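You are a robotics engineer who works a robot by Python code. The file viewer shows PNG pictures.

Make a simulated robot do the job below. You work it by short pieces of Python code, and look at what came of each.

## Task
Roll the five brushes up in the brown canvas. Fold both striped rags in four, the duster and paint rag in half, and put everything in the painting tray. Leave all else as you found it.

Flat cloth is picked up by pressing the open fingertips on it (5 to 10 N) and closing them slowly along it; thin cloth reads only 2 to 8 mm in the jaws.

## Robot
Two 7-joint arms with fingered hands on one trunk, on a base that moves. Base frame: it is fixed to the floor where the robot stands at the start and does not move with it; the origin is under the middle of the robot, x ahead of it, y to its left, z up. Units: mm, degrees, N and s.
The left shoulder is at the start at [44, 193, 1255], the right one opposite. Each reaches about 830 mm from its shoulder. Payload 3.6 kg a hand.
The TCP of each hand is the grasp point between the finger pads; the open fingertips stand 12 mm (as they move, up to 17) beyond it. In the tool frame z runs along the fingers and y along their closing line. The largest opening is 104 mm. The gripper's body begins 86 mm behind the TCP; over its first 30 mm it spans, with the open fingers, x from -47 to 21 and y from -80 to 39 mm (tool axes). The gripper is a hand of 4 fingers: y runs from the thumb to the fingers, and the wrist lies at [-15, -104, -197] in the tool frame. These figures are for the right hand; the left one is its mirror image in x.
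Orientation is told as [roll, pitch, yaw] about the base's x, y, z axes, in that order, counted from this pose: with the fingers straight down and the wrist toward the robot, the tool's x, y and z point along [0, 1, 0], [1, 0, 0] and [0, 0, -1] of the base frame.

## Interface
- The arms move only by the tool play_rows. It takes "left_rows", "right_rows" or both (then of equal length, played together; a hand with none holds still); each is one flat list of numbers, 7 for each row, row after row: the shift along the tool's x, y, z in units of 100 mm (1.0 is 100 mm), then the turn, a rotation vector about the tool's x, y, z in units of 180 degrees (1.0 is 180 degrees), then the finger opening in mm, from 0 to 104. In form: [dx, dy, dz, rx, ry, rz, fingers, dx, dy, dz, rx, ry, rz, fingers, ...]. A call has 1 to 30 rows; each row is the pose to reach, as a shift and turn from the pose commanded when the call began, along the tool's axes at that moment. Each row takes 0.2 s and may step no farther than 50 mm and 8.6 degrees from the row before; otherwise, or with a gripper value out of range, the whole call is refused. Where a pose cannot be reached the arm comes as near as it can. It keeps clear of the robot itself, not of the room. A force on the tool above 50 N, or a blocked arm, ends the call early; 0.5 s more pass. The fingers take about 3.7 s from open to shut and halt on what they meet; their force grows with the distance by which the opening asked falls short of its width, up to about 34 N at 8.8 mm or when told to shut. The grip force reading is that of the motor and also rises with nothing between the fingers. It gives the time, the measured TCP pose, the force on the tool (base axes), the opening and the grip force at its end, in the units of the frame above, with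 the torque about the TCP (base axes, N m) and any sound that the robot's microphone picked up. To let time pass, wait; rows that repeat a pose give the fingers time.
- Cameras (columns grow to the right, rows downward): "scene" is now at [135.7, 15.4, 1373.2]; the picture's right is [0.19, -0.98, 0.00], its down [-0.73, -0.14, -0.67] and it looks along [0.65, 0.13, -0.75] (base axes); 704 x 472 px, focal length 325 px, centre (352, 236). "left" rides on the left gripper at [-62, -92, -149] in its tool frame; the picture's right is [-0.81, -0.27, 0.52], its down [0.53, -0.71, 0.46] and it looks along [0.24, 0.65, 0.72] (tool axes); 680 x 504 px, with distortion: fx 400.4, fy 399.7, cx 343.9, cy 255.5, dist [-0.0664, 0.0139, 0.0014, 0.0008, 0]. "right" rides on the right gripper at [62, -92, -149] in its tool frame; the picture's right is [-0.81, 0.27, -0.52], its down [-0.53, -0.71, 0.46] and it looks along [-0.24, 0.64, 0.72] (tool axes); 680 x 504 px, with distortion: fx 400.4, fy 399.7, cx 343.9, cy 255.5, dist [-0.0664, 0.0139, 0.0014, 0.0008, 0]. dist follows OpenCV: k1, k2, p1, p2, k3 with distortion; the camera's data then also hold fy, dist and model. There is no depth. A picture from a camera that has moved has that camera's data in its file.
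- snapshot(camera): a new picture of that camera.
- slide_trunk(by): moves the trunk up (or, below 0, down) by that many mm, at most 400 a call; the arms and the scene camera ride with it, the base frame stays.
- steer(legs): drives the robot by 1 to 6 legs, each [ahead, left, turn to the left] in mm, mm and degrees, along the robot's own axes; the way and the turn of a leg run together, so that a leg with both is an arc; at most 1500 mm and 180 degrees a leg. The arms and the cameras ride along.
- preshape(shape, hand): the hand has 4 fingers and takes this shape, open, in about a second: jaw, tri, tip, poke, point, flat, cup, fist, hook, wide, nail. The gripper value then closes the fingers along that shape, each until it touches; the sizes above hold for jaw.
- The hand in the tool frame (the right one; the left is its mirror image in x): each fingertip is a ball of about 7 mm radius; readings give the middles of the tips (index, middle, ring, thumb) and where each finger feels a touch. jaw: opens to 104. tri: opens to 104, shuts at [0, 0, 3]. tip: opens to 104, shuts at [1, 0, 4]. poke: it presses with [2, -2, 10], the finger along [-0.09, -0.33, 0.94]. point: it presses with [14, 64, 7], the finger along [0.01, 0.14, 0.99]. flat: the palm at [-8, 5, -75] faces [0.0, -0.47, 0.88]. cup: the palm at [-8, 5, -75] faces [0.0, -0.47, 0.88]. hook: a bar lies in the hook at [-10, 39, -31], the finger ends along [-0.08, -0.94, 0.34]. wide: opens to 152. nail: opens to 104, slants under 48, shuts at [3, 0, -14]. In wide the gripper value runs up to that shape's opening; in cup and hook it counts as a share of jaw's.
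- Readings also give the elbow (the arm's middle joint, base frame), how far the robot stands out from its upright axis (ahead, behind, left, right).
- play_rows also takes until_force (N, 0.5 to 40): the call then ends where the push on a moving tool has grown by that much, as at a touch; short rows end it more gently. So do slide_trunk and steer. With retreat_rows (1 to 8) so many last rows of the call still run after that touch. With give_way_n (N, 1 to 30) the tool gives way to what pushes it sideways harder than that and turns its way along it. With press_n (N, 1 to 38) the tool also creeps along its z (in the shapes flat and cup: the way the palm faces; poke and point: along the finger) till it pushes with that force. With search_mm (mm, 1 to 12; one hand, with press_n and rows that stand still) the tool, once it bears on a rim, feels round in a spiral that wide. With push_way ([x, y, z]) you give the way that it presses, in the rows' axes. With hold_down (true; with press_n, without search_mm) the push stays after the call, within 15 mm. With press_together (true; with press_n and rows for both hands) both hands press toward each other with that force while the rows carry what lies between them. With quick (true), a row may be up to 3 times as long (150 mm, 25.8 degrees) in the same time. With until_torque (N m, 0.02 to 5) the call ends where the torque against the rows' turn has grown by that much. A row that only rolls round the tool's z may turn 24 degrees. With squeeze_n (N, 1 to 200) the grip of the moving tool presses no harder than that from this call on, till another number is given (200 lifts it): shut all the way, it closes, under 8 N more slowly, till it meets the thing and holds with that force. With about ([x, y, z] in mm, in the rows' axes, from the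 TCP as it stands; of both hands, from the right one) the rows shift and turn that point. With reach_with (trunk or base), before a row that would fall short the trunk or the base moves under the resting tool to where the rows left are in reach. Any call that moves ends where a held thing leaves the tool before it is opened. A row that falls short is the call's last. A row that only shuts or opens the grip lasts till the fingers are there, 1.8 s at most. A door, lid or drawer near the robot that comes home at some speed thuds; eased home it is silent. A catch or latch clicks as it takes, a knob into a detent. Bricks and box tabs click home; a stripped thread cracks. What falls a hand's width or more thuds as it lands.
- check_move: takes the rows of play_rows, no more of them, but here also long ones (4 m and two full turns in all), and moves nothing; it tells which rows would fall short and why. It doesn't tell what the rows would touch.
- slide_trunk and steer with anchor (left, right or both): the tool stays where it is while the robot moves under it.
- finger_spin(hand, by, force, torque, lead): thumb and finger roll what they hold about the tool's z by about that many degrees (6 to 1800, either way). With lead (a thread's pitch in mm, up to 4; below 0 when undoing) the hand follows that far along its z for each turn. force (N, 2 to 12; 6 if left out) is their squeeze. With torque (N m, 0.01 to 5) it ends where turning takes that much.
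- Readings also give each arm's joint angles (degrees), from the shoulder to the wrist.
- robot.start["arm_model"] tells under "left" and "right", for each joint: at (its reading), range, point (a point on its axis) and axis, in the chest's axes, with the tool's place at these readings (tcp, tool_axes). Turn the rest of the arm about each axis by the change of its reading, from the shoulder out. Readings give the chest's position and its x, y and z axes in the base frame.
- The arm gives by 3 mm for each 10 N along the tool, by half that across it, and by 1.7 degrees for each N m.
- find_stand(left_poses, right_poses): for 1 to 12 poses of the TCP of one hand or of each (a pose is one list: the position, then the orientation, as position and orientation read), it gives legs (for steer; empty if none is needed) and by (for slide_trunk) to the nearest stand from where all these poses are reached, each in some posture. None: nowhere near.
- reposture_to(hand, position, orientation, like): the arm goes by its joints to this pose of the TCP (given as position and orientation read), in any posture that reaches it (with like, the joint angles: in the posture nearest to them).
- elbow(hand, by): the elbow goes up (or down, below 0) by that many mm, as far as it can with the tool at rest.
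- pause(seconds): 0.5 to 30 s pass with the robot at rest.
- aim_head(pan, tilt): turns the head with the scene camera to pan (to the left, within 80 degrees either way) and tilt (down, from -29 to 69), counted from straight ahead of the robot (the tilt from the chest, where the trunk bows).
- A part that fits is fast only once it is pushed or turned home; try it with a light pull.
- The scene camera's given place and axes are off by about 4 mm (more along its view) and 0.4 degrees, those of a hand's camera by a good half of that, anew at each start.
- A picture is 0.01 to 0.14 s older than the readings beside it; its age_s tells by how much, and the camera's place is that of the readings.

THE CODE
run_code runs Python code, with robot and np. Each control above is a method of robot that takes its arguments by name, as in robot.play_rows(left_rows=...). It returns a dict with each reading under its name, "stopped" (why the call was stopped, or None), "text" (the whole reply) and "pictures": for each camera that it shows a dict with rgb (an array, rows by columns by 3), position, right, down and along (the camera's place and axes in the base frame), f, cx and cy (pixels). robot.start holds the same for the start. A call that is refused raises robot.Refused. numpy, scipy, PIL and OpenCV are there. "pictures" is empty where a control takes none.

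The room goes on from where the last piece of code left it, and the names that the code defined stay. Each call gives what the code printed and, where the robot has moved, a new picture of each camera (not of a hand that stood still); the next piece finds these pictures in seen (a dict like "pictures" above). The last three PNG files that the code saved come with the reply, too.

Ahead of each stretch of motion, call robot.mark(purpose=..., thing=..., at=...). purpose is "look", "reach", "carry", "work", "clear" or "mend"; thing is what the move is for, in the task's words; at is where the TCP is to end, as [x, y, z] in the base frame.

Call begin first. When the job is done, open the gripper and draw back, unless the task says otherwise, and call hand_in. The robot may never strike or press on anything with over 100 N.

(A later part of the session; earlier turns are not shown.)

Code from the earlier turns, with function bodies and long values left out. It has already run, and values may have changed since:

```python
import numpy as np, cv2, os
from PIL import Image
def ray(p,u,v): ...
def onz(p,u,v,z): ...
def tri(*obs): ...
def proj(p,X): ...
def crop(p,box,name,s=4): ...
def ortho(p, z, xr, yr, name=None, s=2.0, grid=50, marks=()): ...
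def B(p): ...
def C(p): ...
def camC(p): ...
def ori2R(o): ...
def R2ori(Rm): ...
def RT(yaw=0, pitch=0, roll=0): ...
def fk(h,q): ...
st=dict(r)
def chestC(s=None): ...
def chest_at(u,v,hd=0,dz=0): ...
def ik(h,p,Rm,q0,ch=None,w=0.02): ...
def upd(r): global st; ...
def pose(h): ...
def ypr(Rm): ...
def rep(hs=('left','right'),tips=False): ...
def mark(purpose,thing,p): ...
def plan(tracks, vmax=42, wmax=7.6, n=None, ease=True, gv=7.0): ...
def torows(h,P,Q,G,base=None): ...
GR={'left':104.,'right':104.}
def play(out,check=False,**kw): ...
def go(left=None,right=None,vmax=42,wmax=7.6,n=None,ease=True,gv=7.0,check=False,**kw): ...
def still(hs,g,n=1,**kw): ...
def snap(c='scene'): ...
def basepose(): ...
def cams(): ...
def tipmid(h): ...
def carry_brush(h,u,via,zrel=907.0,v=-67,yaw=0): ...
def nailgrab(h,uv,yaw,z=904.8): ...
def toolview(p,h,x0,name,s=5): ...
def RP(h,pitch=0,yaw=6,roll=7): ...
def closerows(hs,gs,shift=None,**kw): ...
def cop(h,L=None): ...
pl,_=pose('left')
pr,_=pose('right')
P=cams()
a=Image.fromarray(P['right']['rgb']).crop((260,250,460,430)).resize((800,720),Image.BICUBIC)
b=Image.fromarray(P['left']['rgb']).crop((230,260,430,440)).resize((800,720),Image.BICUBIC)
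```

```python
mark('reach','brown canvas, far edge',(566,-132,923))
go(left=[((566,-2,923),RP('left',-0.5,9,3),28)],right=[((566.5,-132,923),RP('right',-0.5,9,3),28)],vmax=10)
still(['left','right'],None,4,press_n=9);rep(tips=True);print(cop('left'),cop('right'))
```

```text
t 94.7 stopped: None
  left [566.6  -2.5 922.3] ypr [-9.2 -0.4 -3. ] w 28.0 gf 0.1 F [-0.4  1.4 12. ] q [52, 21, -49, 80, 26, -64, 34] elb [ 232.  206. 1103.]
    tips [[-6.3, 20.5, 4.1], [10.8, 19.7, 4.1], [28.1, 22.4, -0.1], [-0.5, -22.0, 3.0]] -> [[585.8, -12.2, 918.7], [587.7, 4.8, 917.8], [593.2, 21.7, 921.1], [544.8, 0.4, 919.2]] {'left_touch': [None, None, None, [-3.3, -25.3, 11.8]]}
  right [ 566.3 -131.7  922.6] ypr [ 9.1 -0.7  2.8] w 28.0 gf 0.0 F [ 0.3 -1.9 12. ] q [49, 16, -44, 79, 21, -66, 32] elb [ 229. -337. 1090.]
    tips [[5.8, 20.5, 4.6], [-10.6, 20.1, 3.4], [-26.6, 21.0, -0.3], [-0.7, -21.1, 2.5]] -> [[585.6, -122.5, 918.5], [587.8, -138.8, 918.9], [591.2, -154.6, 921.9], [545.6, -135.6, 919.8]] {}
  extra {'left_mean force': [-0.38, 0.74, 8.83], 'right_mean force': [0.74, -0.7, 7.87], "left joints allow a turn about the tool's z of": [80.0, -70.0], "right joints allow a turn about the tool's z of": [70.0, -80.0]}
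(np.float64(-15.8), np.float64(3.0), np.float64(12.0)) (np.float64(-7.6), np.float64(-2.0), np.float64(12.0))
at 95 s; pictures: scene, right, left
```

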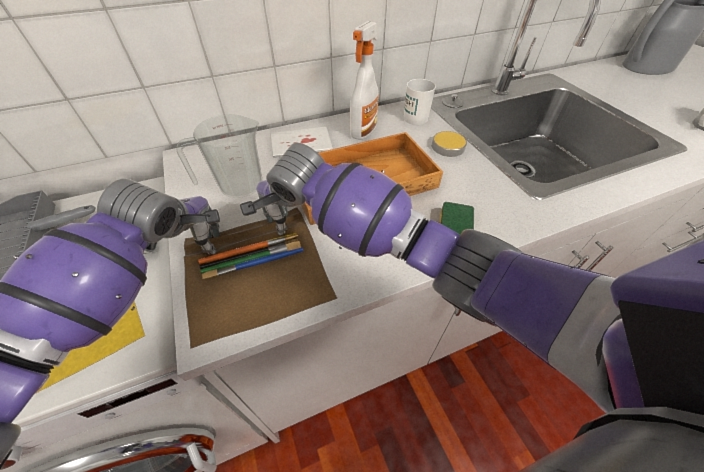

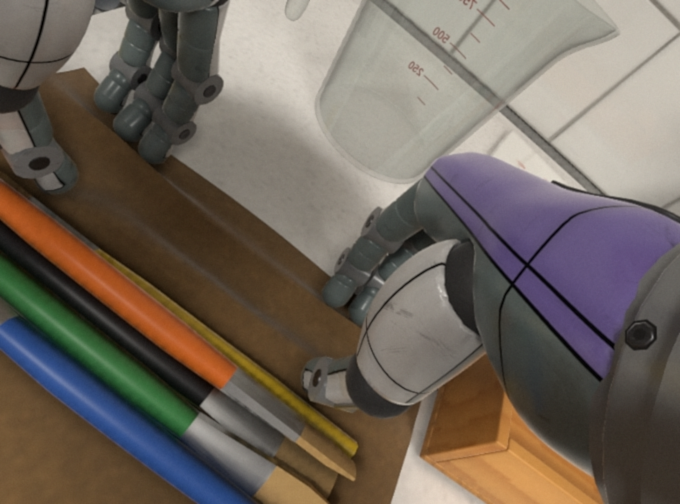

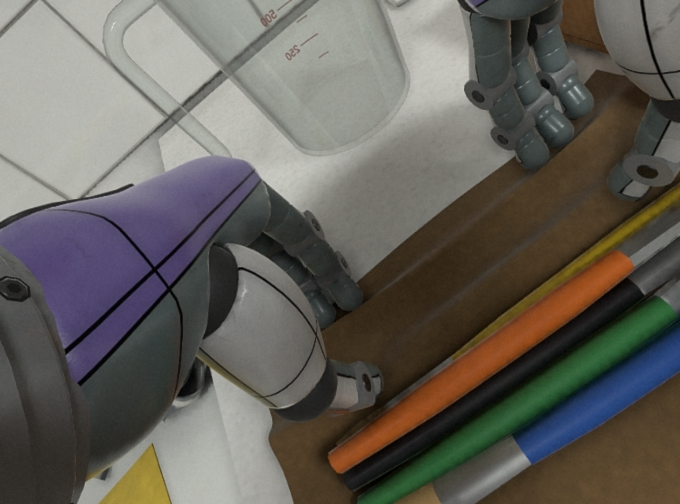

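```python
mark('work','brown canvas, far edge',(565,-132,922))
pl,_=pose('left');pr,_=pose('right')
go(left=[(pl,RP('left',-0.7,9,3),28),(pl,RP('left',-1.2,9,3),24),(pl,RP('left',-1.7,9,3),20)],right=[(pr,RP('right',-1,9,3),28),(pr,RP('right',-1.7,9,3),24),(pr,RP('right',-2.4,9,3),20)],n=2,ease=False,press_n=7)
rep(tips=True);print(cop('left'),cop('right'))
def closeup(name='c3.png'):
    l=snap('left');r=snap('right')
    def cr(p,b): return np.array(Image.fromarray(p['rgb']).crop(b).resize((750,600),Image.BICUBIC))
    a=np.vstack([np.hstack([cr(r,(0,70,250,270)),cr(l,(430,70,680,270))]),np.hstack([cr(l,(220,240,470,440)),cr(r,(220,240,470,440))])])
    Image.fromarray(np.clip(a*1.35,0,255).astype(np.uint8)).save(name)
closeup()
```

```text
t 95.7 stopped: None
  left [566.1  -2.3 919.7] ypr [-9.2 -1.5 -2.4] w 16.4 gf 7.9 F [-0.2 -0.2  0.5] q [51, 21, -49, 81, 25, -63, 35] elb [ 228.  208. 1099.]
    tips [[-5.4, 10.7, 2.0], [11.2, 11.0, 1.4], [27.5, 13.2, 0.3], [-0.8, 1.1, -3.2]] -> [[575.8, -9.4, 918.2], [578.8, 6.9, 918.1], [583.5, 22.7, 918.6], [567.0, -3.1, 923.0]] {}
  right [ 566.  -132.1  920.4] ypr [ 9.2 -1.8  2.7] w 16.4 gf 8.6 F [0.  0.  0.4] q [48, 17, -44, 80, 20, -65, 33] elb [ 225. -340. 1086.]
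    tips [[5.7, 10.8, 1.8], [-11.2, 10.3, 0.3], [-26.9, 13.6, 0.1], [0.8, 3.3, -3.7]] -> [[575.8, -124.7, 919.2], [578.0, -141.5, 919.9], [583.8, -156.5, 919.5], [569.1, -131.0, 924.2]] {}
  extra {"left joints allow a turn about the tool's z of": [80.0, -70.0], "right joints allow a turn about the tool's z of": [70.0, -80.0]}
(np.float64(-3.5), np.float64(47.7), np.float64(0.5)) (np.float64(-23.8), np.float64(7.6), np.float64(0.4))
at 96 s; pictures: scene, right, left, c3.png
```

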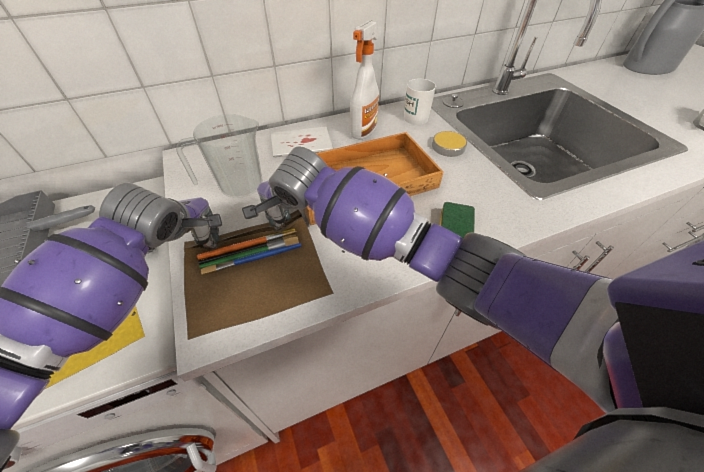

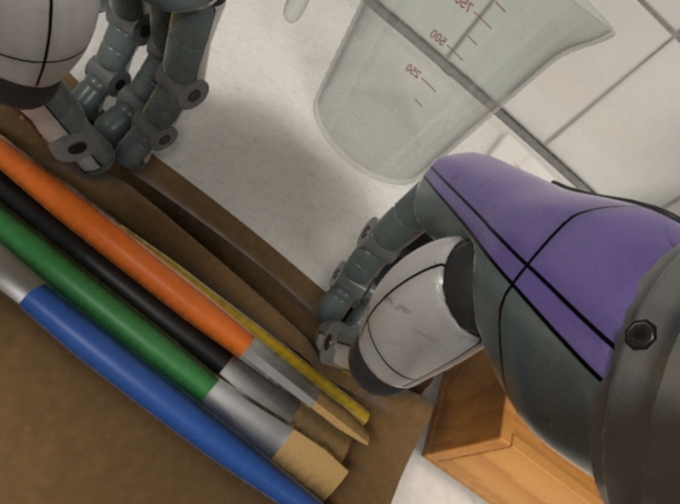

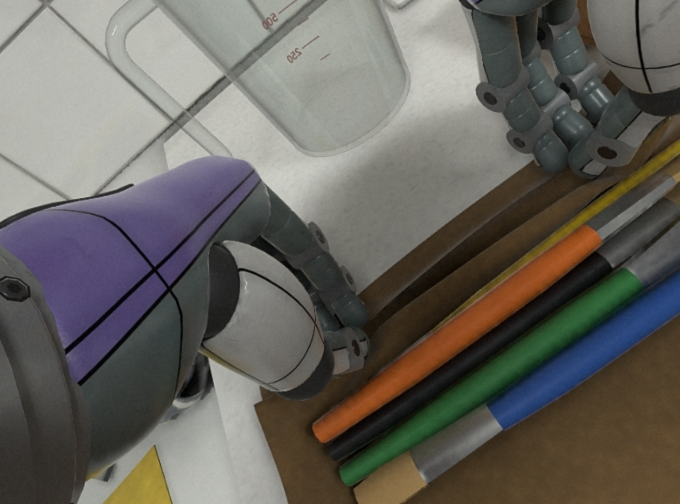

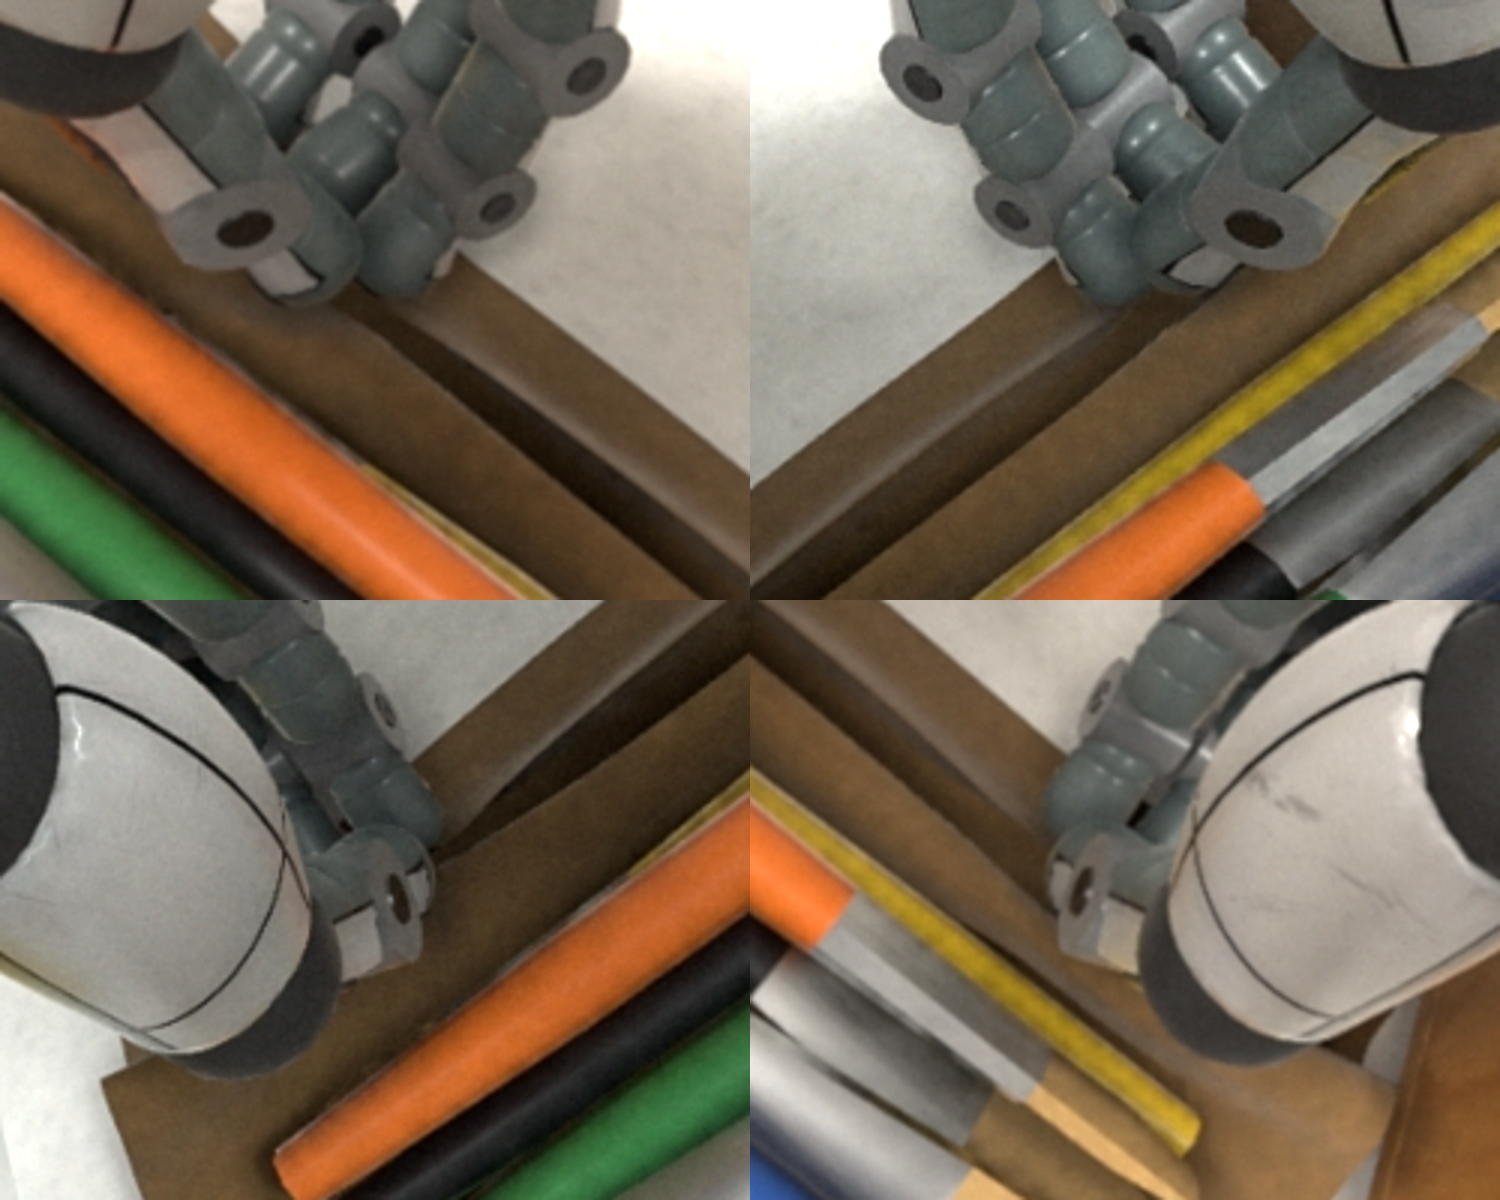

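```python
mark('mend','brown canvas, far edge',(592,-132,921))
pl,Rl=pose('left');pr,Rr=pose('right')
still(['left','right'],None,3,press_n=3)
pl,Rl=pose('left');pr,Rr=pose('right')
go(left=[(pl+[27,0,0],Rl)],right=[(pr+[27,0,0],Rr)],vmax=7,press_n=3)
rep(tips=True)
ortho(snap('right'),911,(470,670),(-220,90),'o1.png',s=4,grid=20)
ortho(snap('left'),911,(470,670),(-220,90),'o2.png',s=4,grid=20)
```

```text
t 98.8 stopped: None
  left [592.9  -1.6 922.3] ypr [-9.2 -1.4 -2.4] w 10.1 gf 0.8 F [-0.7  0.   1.8] q [54, 18, -49, 72, 27, -60, 31] elb [ 244.  192. 1110.]
    tips [[-5.7, 11.9, 3.9], [11.3, 10.9, 4.6], [27.3, 6.7, -0.1], [-0.3, -11.0, 1.6]] -> [[603.8, -9.3, 918.9], [605.5, 7.6, 917.5], [603.9, 24.2, 921.4], [582.0, -0.2, 920.4]] {}
  right [ 592.4 -132.7  922.7] ypr [ 9.2 -1.8  2.8] w 11.5 gf 0.6 F [-0.7  0.   3.6] q [52, 14, -44, 72, 22, -62, 30] elb [ 241. -326. 1099.]
    tips [[5.9, 13.9, 4.1], [-10.7, 12.1, 4.0], [-27.2, 8.5, -0.1], [1.3, -11.7, 2.9]] -> [[605.3, -124.4, 919.3], [606.2, -141.1, 918.6], [605.2, -158.1, 921.7], [580.7, -133.1, 919.5]] {}
  extra {"left joints allow a turn about the tool's z of": [60.0, -70.0], "right joints allow a turn about the tool's z of": [70.0, -70.0]}
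at 99 s; pictures: scene, right, left, o1.png, o2.png
```

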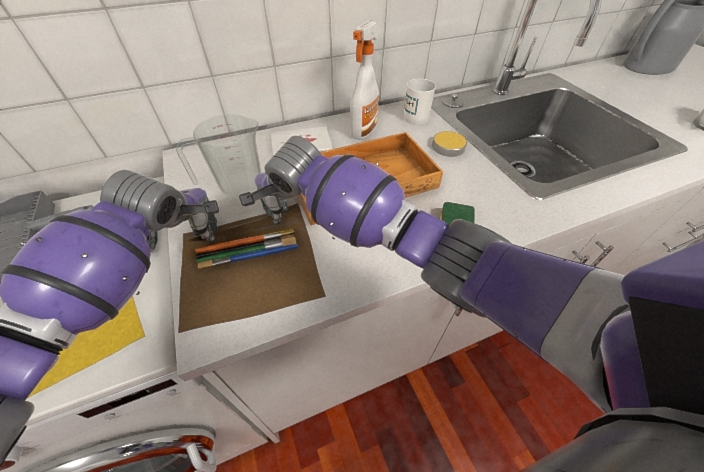

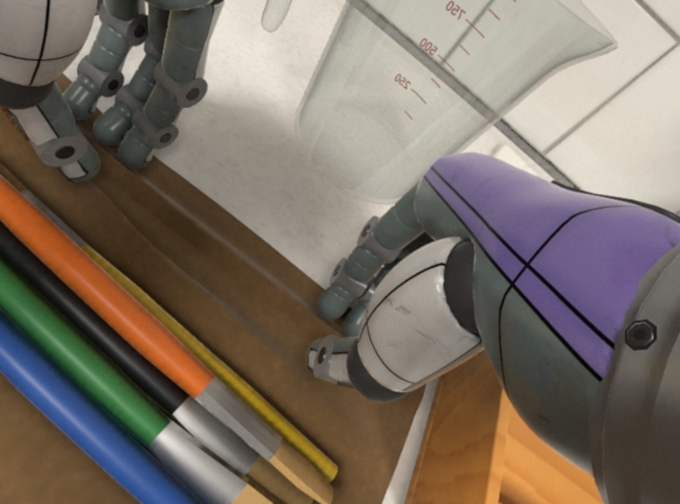

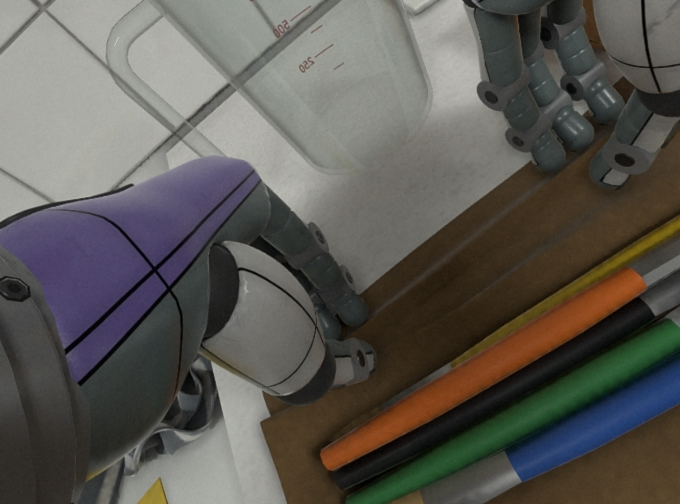

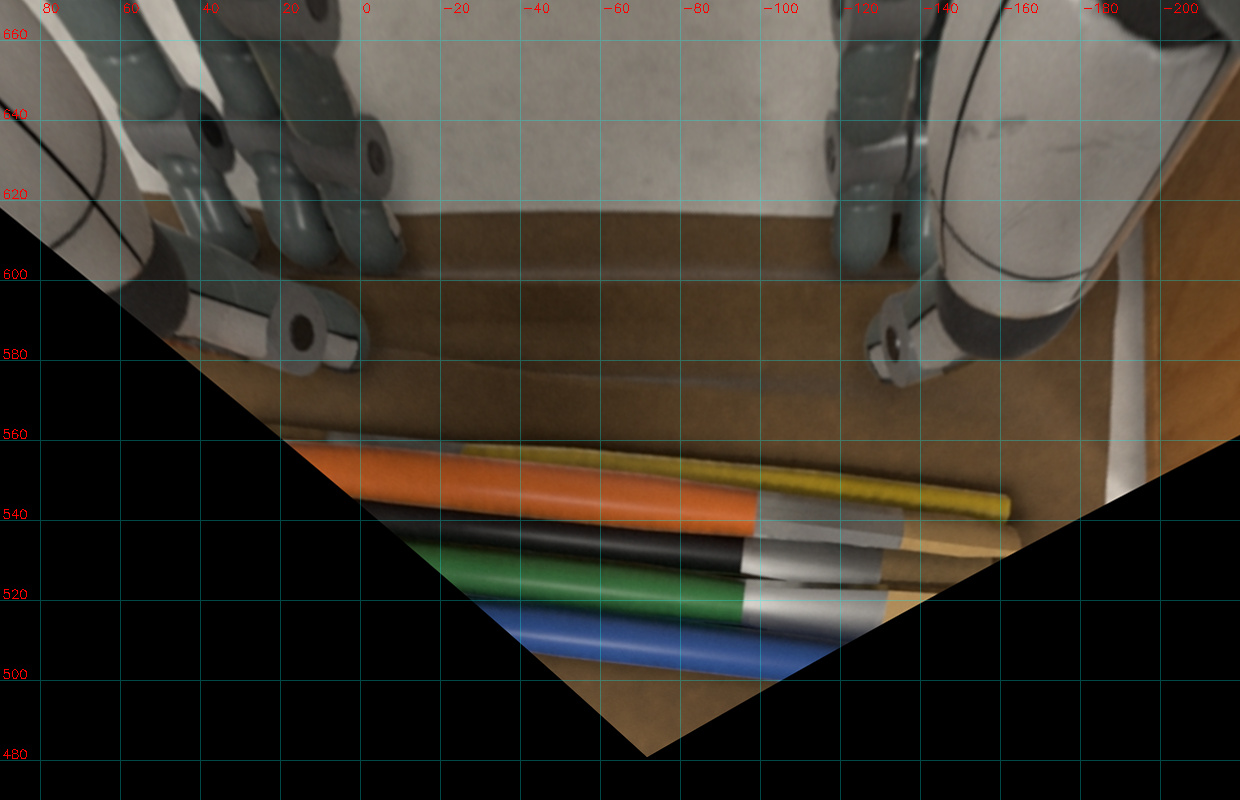

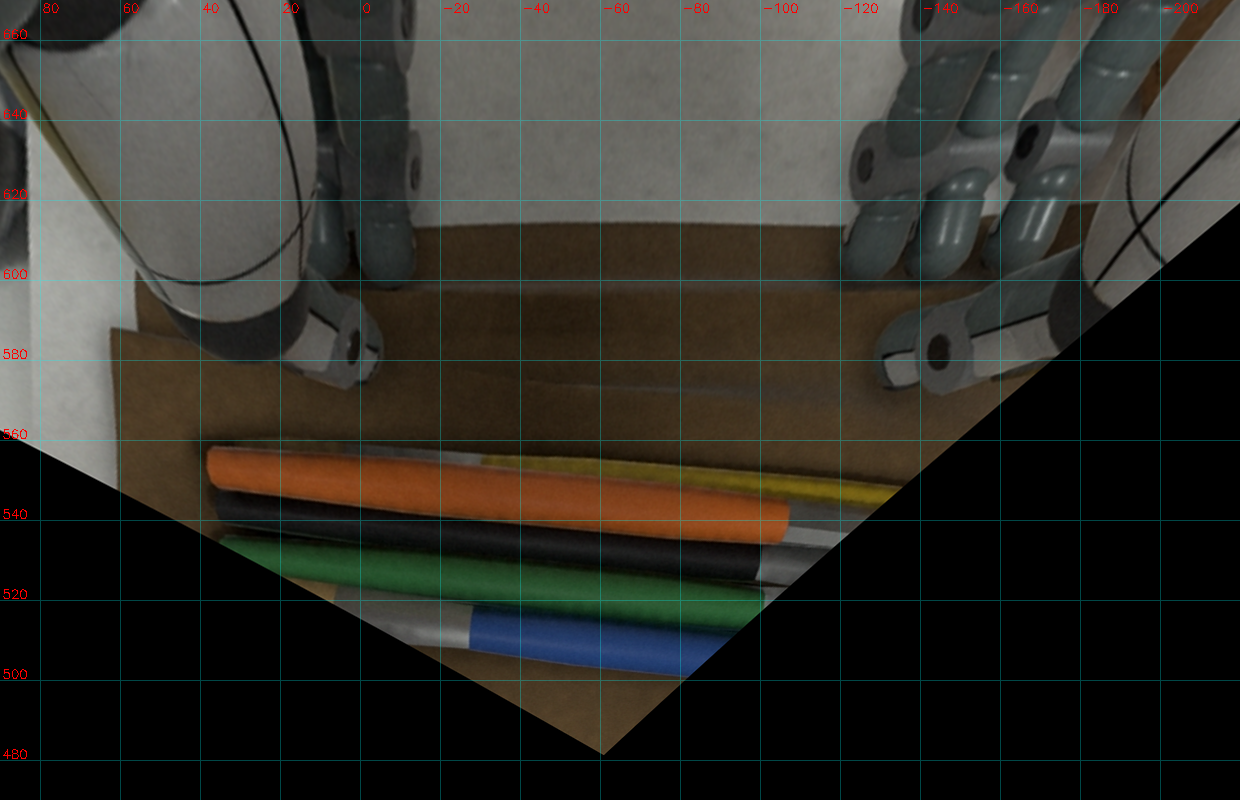

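```python
def tiploc(h,g,which='mid'):
    s=1 if h=='right' else -1;y=g/2+7.0
    return np.array({'index':(6*s,y,4),'mid':(-11*s,y,4),'ring':(-27.5*s,y,0),'thumb':(0,-y-0.5,2.8),'fing':(-2.5*s,y,4)}[which],float)
def at(h,pt,Rm,g,which='mid'):
    return (np.array(pt,float)-Rm@tiploc(h,g,which),Rm,g)
def tipw(h,i):
    p,Rm=pose(h);return p+Rm@np.array(st[h+'_fingertips'][i])
mark('work','brown canvas, far edge',(593,-112,923))
GR['left']=GR['right']=20.
W={}
for h,s in(('left',1),('right',-1)):
    m=tipw(h,1);p,Rm=pose(h);loc=Rm.T@(m-p);w=[]
    for dv,pt,yw,rl in((3,6,10,5),(21,8,14,7)):
        Rn=RP(h,pt,yw,rl);w.append((m+[0,-s*dv,0]-Rn@loc,Rn,20))
    W[h]=w
go(**W,vmax=6,wmax=4,press_n=3)
rep(tips=True)
```

```text
STOPPED stopped in row 4 (right hand): the held thing left the tool; the commanded pose is now the measured one
t 100.2 stopped: stopped in row 4 (right hand): the held thing left the tool; the commanded pose is now the measured one
  left [593.3  -3.6 923.2] ypr [-10.    4.   -5.2] w 10.1 gf 0.8 F [-0.2 -0.   1.2] q [57, 16, -48, 66, 34, -63, 26] elb [ 256.  183. 1122.]
    tips [[-5.7, 11.9, 3.9], [11.2, 11.3, 2.9], [27.3, 6.7, -0.1], [-0.3, -11.0, 1.6]] -> [[603.7, -11.6, 919.0], [606.0, 5.2, 918.5], [604.4, 22.0, 920.4], [582.3, -2.2, 922.4]] {}
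  right [ 593.1 -130.6  924.1] ypr [9.7 4.1 5.2] w 22.4 gf 0.0 F [-0.4  0.1  1.8] q [56, 12, -43, 66, 29, -65, 25] elb [ 255. -316. 1113.]
    tips [[6.0, 17.6, 3.5], [-11.5, 18.6, 3.0], [-27.4, 17.4, 0.2], [0.0, -17.8, 3.3]] -> [[609.1, -121.5, 919.9], [613.0, -138.5, 918.8], [614.6, -154.6, 920.2], [575.3, -133.3, 922.1]] {}
  extra {"left joints allow a turn about the tool's z of": [50.0, -70.0], "right joints allow a turn about the tool's z of": [70.0, -50.0], 'stopped in row 4 (right hand)': 'the held thing left the tool; the commanded pose is now the measured one'}
at 100 s; pictures: scene, right, left
```

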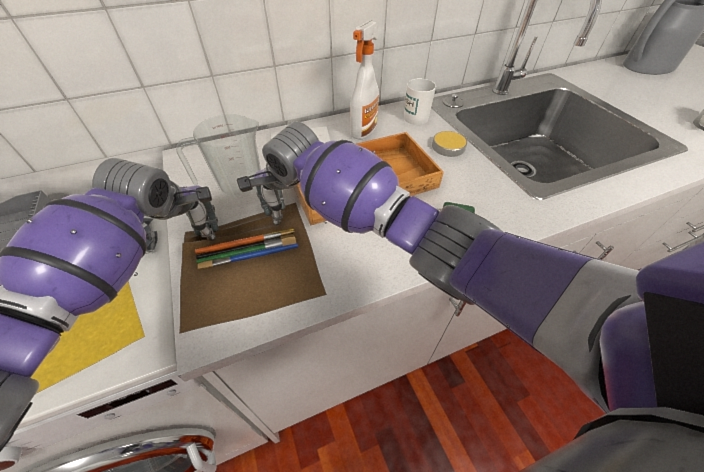

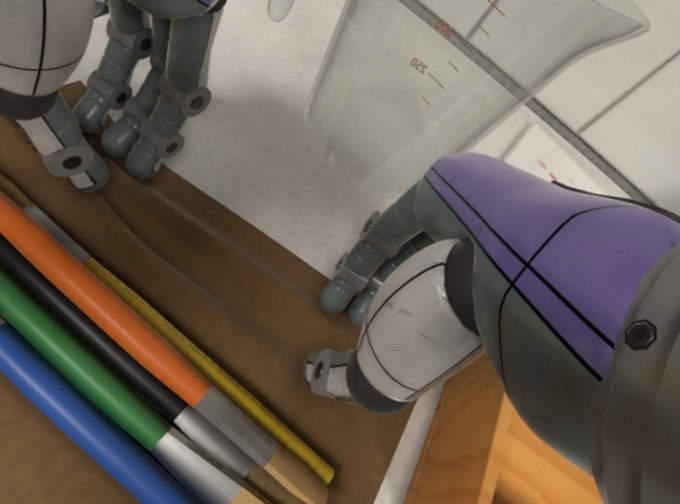

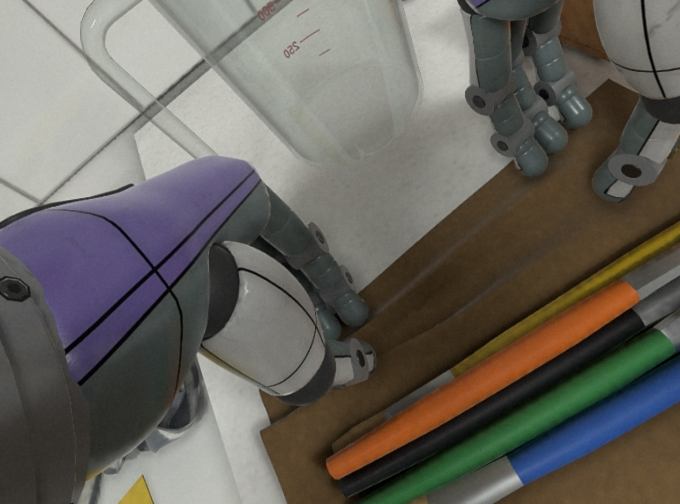

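```python
W={}
GR['left']=GR['right']=23.
for h,s in(('left',1),('right',-1)):
    m=tipw(h,1);m[0]=611;m[2]=918.3;w=[]
    for dv,pt,yw,rl in((4,7,11,6),(21,8,14,7)):
        w.append(at(h,m+[0,-s*dv,0],RP(h,pt,yw,rl),23))
    W[h]=w
go(**W,vmax=5,wmax=3,press_n=3)
rep(tips=True)
```

```text
t 102.0 stopped: None
  left [592.  -21.4 925.4] ypr [-14.2   7.4  -9. ] w 23.4 gf 0.0 F [0.2 0.6 3. ] q [60, 14, -47, 60, 41, -63, 19] elb [ 267.  168. 1131.]
    tips [[-6.4, 18.1, 4.4], [11.3, 16.8, 4.1], [27.3, 19.1, 0.4], [-0.9, -20.2, 3.4]] -> [[607.3, -32.5, 919.8], [610.0, -15.1, 917.5], [616.4, 0.2, 918.3], [571.8, -17.8, 924.8]] {}
  right [ 592.  -112.3  926.4] ypr [14.1  7.5  8.7] w 23.8 gf 0.1 F [-0.2 -0.5  2.5] q [58, 9, -42, 59, 35, -66, 19] elb [ 266. -300. 1124.]
    tips [[6.0, 17.6, 3.5], [-10.7, 19.3, 3.6], [-27.4, 19.0, -0.9], [0.2, -19.1, 3.8]] -> [[607.0, -101.9, 921.6], [612.3, -117.5, 918.7], [616.5, -134.2, 920.7], [573.0, -116.3, 925.2]] {'right_touch': [None, [-15.4, 15.4, 12.4], None, None]}
  extra {"left joints allow a turn about the tool's z of": [40.0, -70.0], "right joints allow a turn about the tool's z of": [60.0, -40.0]}
at 102 s; pictures: scene, right, left
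```

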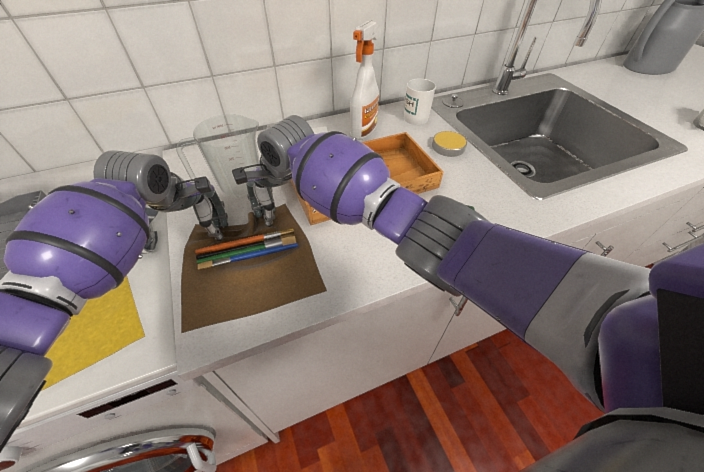

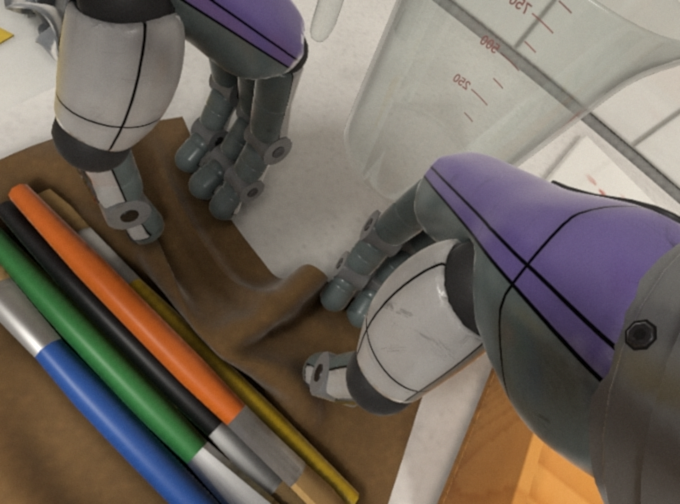

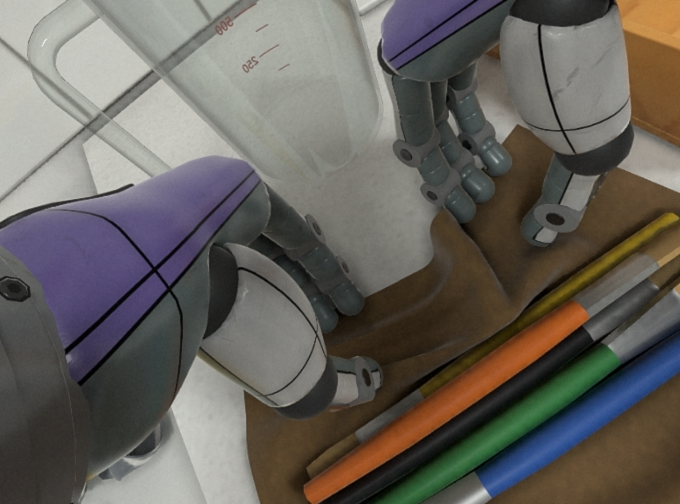

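```python
mark('mend','brown canvas, far edge',(581,-132,924))
W={}
for h,v in(('left',8),('right',-141)):
    W[h]=[at(h,(611,v,918.3),RP(h,6,9,4),24),at(h,(612,v,918.3),RP(h,4,7,3),48)]
go(**W,vmax=6,wmax=3,gv=4,press_n=3)
rep(tips=True)
ortho(snap('right'),911,(470,670),(-220,90),'o1.png',s=4,grid=20)
ortho(snap('left'),911,(470,670),(-220,90),'o2.png',s=4,grid=20)
```

```text
t 105.3 stopped: None
  left [5.804e+02 1.000e-01 9.254e+02] ypr [-7.2  4.1 -3.4] w 49.7 gf 0.0 F [ 0.1 -1.3  3.2] q [56, 18, -48, 72, 30, -67, 32] elb [ 249.  190. 1115.]
    tips [[-6.4, 30.2, 3.6], [10.9, 34.9, 4.5], [27.5, 31.7, 0.4], [-0.1, -31.3, 2.8]] -> [[609.2, -10.2, 920.0], [615.9, 6.4, 917.8], [615.1, 23.4, 921.1], [549.2, 3.8, 924.9]] {}
  right [ 580.6 -133.2  925.8] ypr [7.  3.8 3.9] w 49.7 gf 0.2 F [0.8 0.5 3.9] q [53, 13, -43, 71, 25, -68, 30] elb [ 247. -321. 1104.]
    tips [[5.6, 31.0, 4.2], [-10.7, 34.8, 4.0], [-27.9, 32.3, -0.5], [0.6, -32.3, 2.9]] -> [[610.3, -123.7, 919.9], [616.0, -139.4, 918.8], [615.9, -157.0, 922.3], [548.3, -136.4, 925.1]] {'right_touch': [None, [-15.6, 34.1, 12.1], None, None]}
  extra {"left joints allow a turn about the tool's z of": [60.0, -70.0], "right joints allow a turn about the tool's z of": [70.0, -60.0]}
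at 105 s; pictures: scene, right, left, o1.png, o2.png
```

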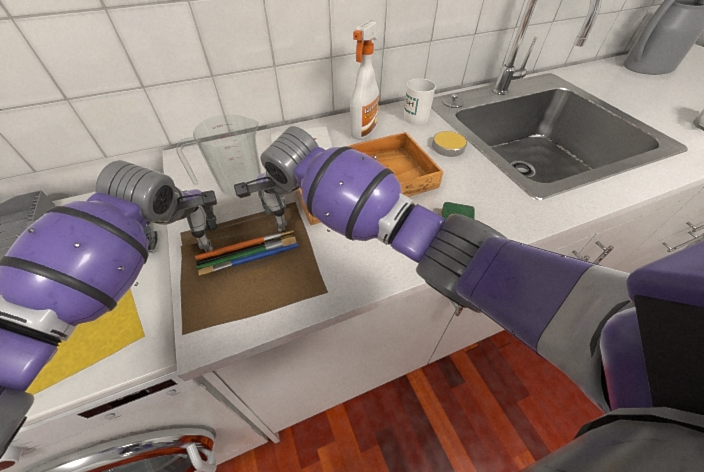

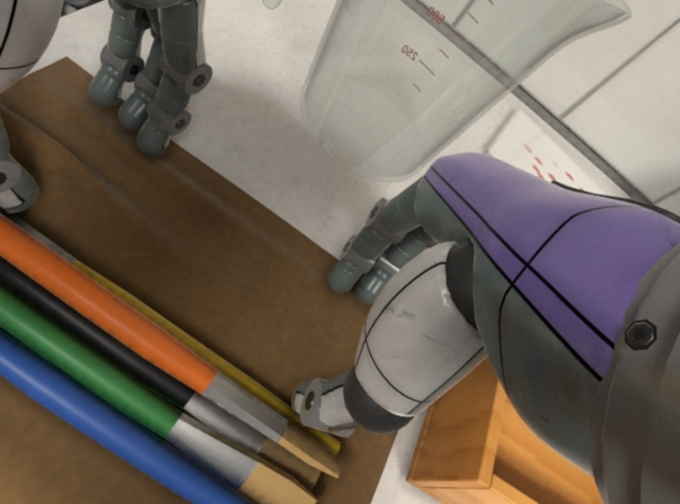

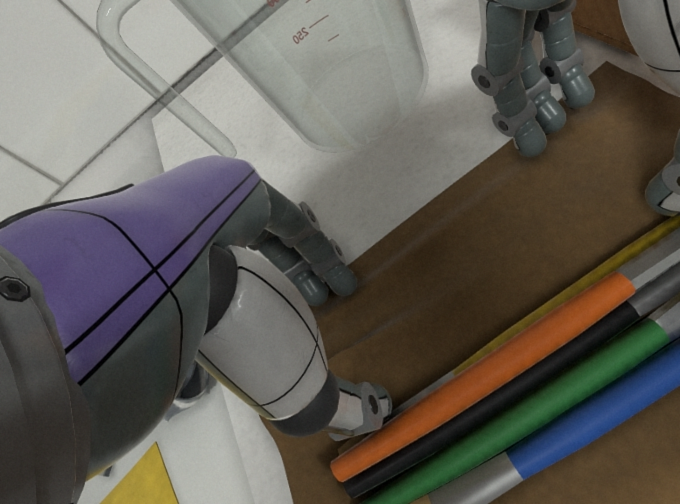

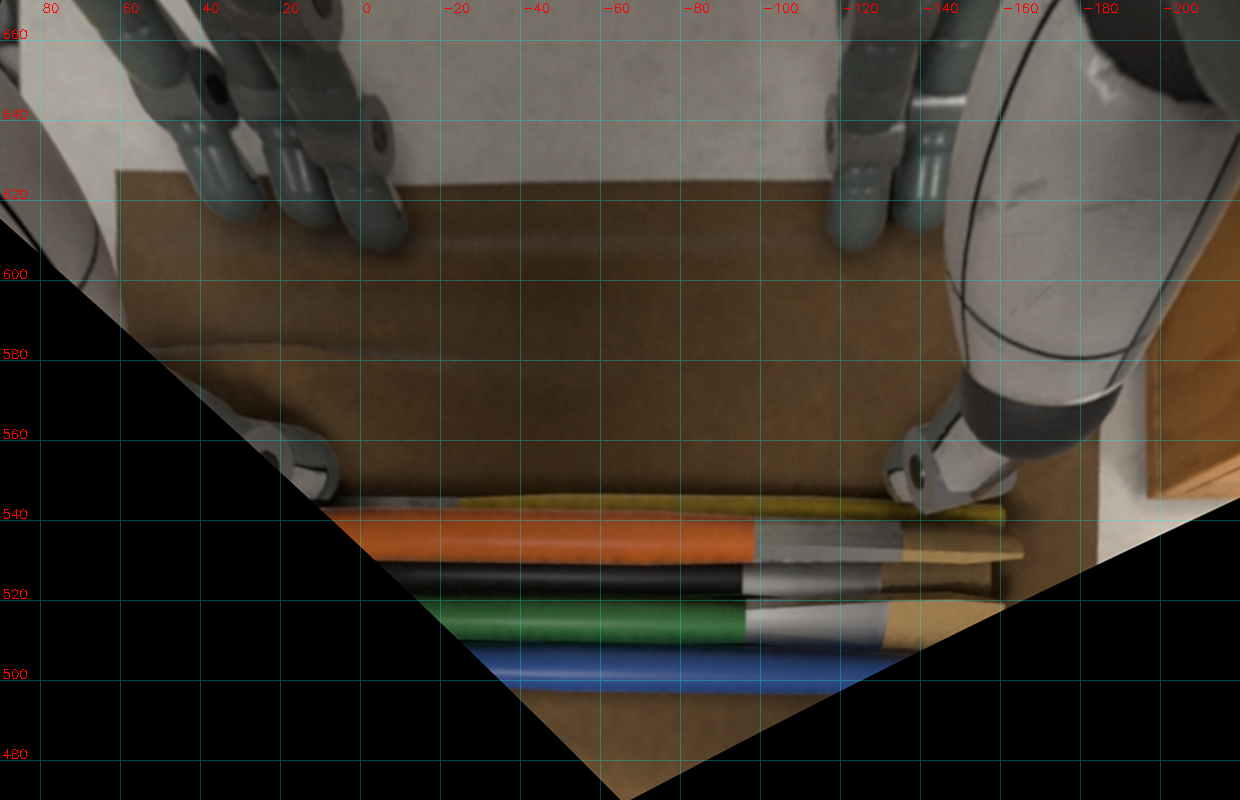

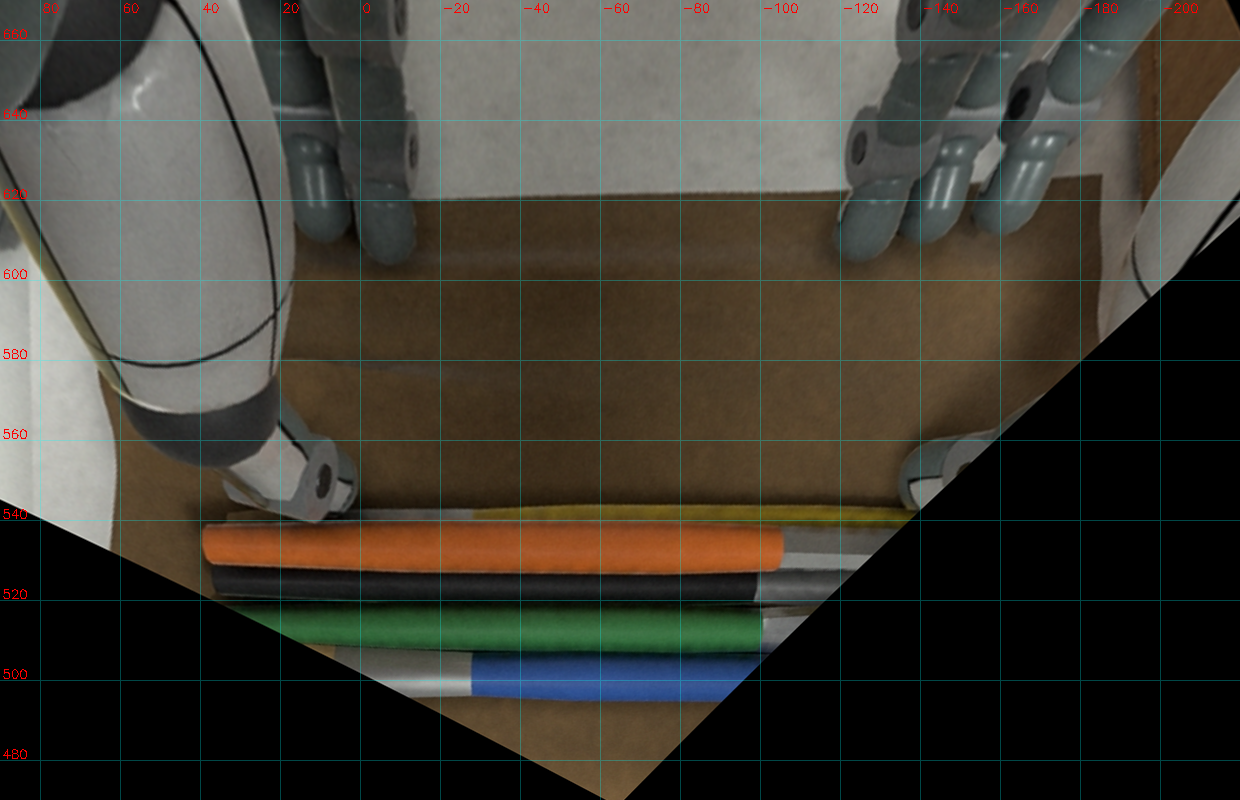

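```python
mark('work','brown canvas, far edge',(584,-132,923))
go(left=[((584.5,0,923),RP('left',-0.3,7,3),46)],right=[((584.5,-133,923.2),RP('right',-0.5,7,3),46)],n=3,ease=False,press_n=5)
still(['left','right'],None,2,press_n=5)
rep(tips=True);print(cop('left'),cop('right'))
```

```text
t 107.2 stopped: None
  left [ 5.848e+02 -1.000e-01  9.224e+02] ypr [-6.6 -0.5 -3. ] w 45.5 gf 0.2 F [-0.  -0.7  4.6] q [53, 19, -48, 75, 25, -63, 35] elb [ 239.  194. 1107.]
    tips [[-6.4, 30.2, 3.6], [11.8, 29.5, 3.5], [27.5, 31.7, 0.4], [-0.4, -31.2, 2.8]] -> [[614.0, -10.1, 919.4], [615.4, 8.0, 918.5], [619.4, 23.5, 920.8], [553.7, 3.0, 919.4]] {}
  right [ 584.5 -132.8  922.8] ypr [ 7.3 -0.4  2.8] w 45.1 gf 0.0 F [0.  2.  5.1] q [51, 14, -44, 74, 21, -65, 32] elb [ 239. -325. 1097.]
    tips [[6.2, 29.9, 4.1], [-11.3, 29.7, 3.1], [-27.9, 30.6, -0.4], [0.0, -30.0, 3.0]] -> [[613.4, -122.6, 919.2], [615.4, -140.1, 919.4], [618.4, -156.6, 922.1], [554.7, -136.5, 919.6]] {}
  extra {'left_mean force': [0.56, -0.58, 4.7], 'right_mean force': [0.02, 1.73, 4.7], "left joints allow a turn about the tool's z of": [70.0, -70.0], "right joints allow a turn about the tool's z of": [70.0, -70.0]}
(np.float64(27.4), np.float64(15.8), np.float64(4.6)) (np.float64(8.7), np.float64(-2.9), np.float64(5.1))
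at 107 s; pictures: scene, right, left
```

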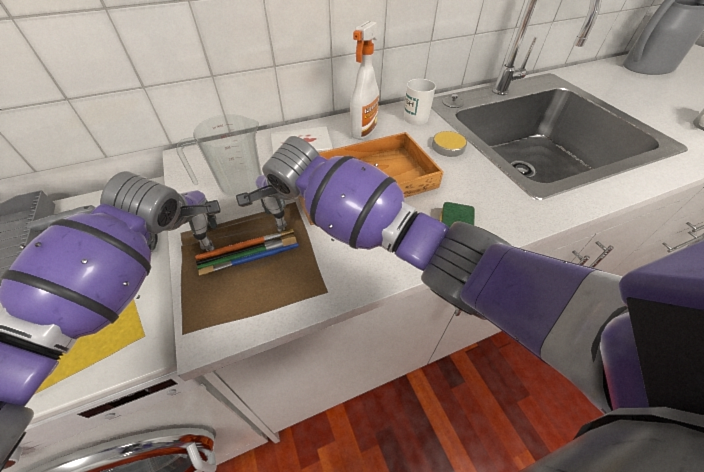

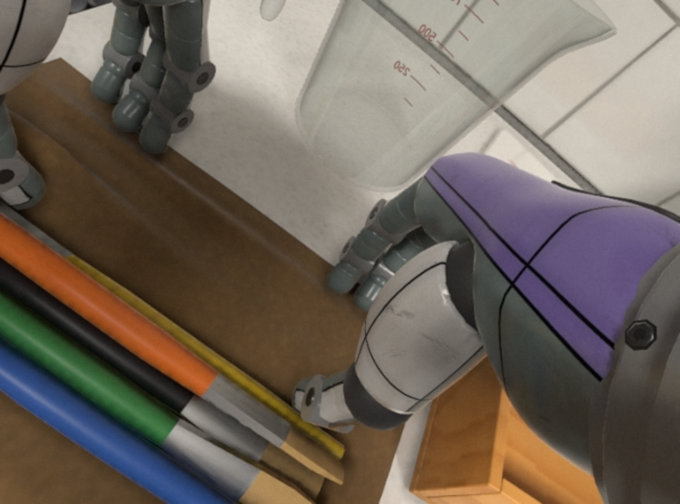

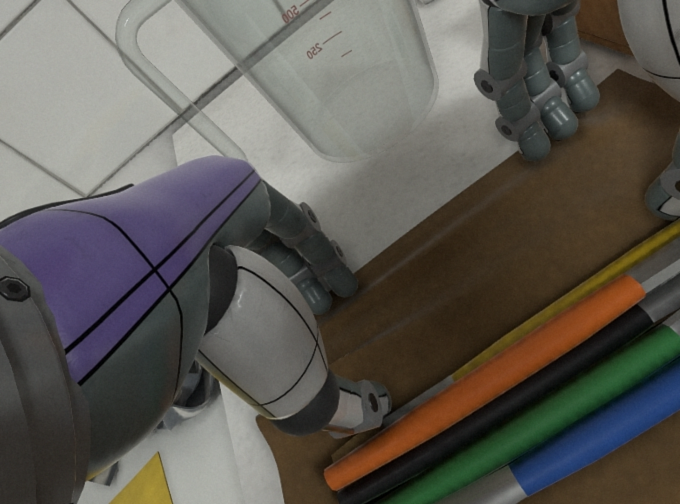

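```python
pl,_=pose('left');pr,_=pose('right')
P_={}
for h,p,p0,p1 in(('left',pl,-1.1,-1.7),('right',pr,-0.7,-1.3)):
    gs=[46,42,38,34,30,26]
    P_[h]=(np.array([p+[-(46-g)/2,0,0] for g in gs]),np.array([RP(h,p0+(p1-p0)*(46-g)/20,7,3) for g in gs]),np.array(gs,float))
play(P_,press_n=5)
rep(tips=True);print(cop('left'),cop('right'))
```

```text
t 109.2 stopped: None
  left [5.755e+02 1.000e-01 9.217e+02] ypr [-7.2 -1.4 -3. ] w 24.1 gf 0.0 F [ 0.9 -0.5  9.2] q [51, 20, -48, 78, 24, -63, 35] elb [ 232.  202. 1102.]
    tips [[-6.0, 20.6, 3.9], [10.7, 18.7, 2.5], [27.8, 20.2, -0.1], [0.3, -16.0, 2.3]] -> [[595.2, -8.6, 918.6], [595.4, 8.3, 919.1], [599.0, 25.2, 920.8], [559.7, 2.3, 919.0]] {'left_touch': [None, None, None, [-5.0, -18.8, 11.6]]}
  right [ 575.1 -132.6  921.7] ypr [ 6.9 -1.1  2.8] w 24.1 gf 0.0 F [1.3 0.1 7.4] q [49, 15, -44, 77, 19, -66, 34] elb [ 232. -330. 1090.]
    tips [[6.0, 19.5, 4.0], [-11.0, 17.9, 3.0], [-28.9, 20.1, -0.2], [0.0, -16.0, 1.5]] -> [[593.8, -124.1, 918.4], [594.2, -141.2, 918.5], [598.5, -158.9, 920.9], [559.2, -134.5, 919.9]] {}
  extra {"left joints allow a turn about the tool's z of": [80.0, -70.0], "right joints allow a turn about the tool's z of": [70.0, -80.0]}
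(np.float64(-6.7), np.float64(8.1), np.float64(9.2)) (np.float64(0.2), np.float64(2.0), np.float64(7.4))
at 109 s; pictures: scene, right, left
```

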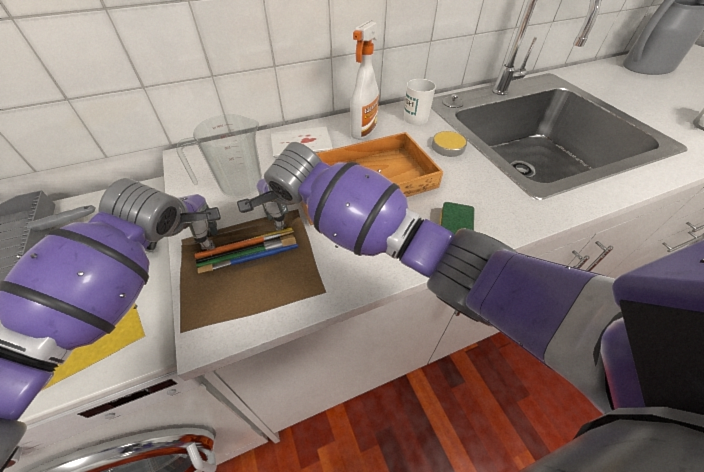

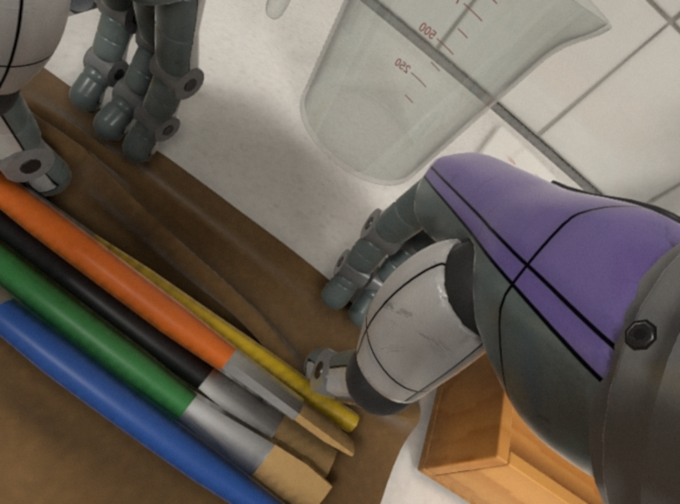

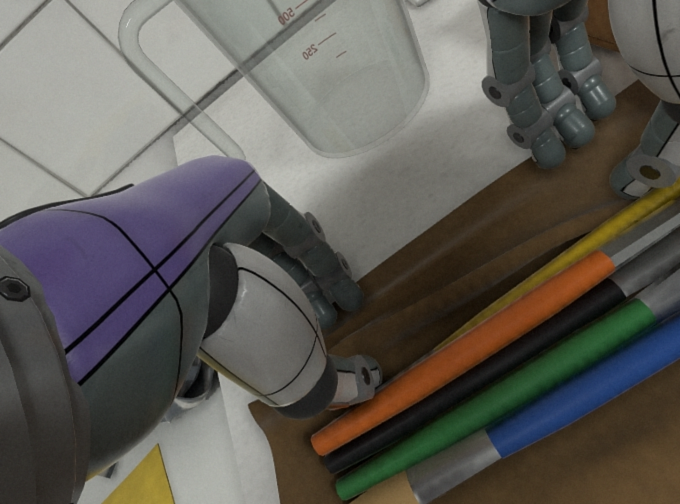

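```python
def gam(a,g=0.7): return (255*(np.asarray(a)/255.)**g).astype(np.uint8)
P=cams()
Image.fromarray(gam(Image.fromarray(P['right']['rgb']).crop((0,50,480,504)).resize((1296,1226),Image.BICUBIC))).save('c1.png')
Image.fromarray(gam(Image.fromarray(P['left']['rgb']).crop((200,50,680,504)).resize((1296,1226),Image.BICUBIC),0.6)).save('c2.png')
```

```text
at 109 s; pictures: c1.png, c2.png
```

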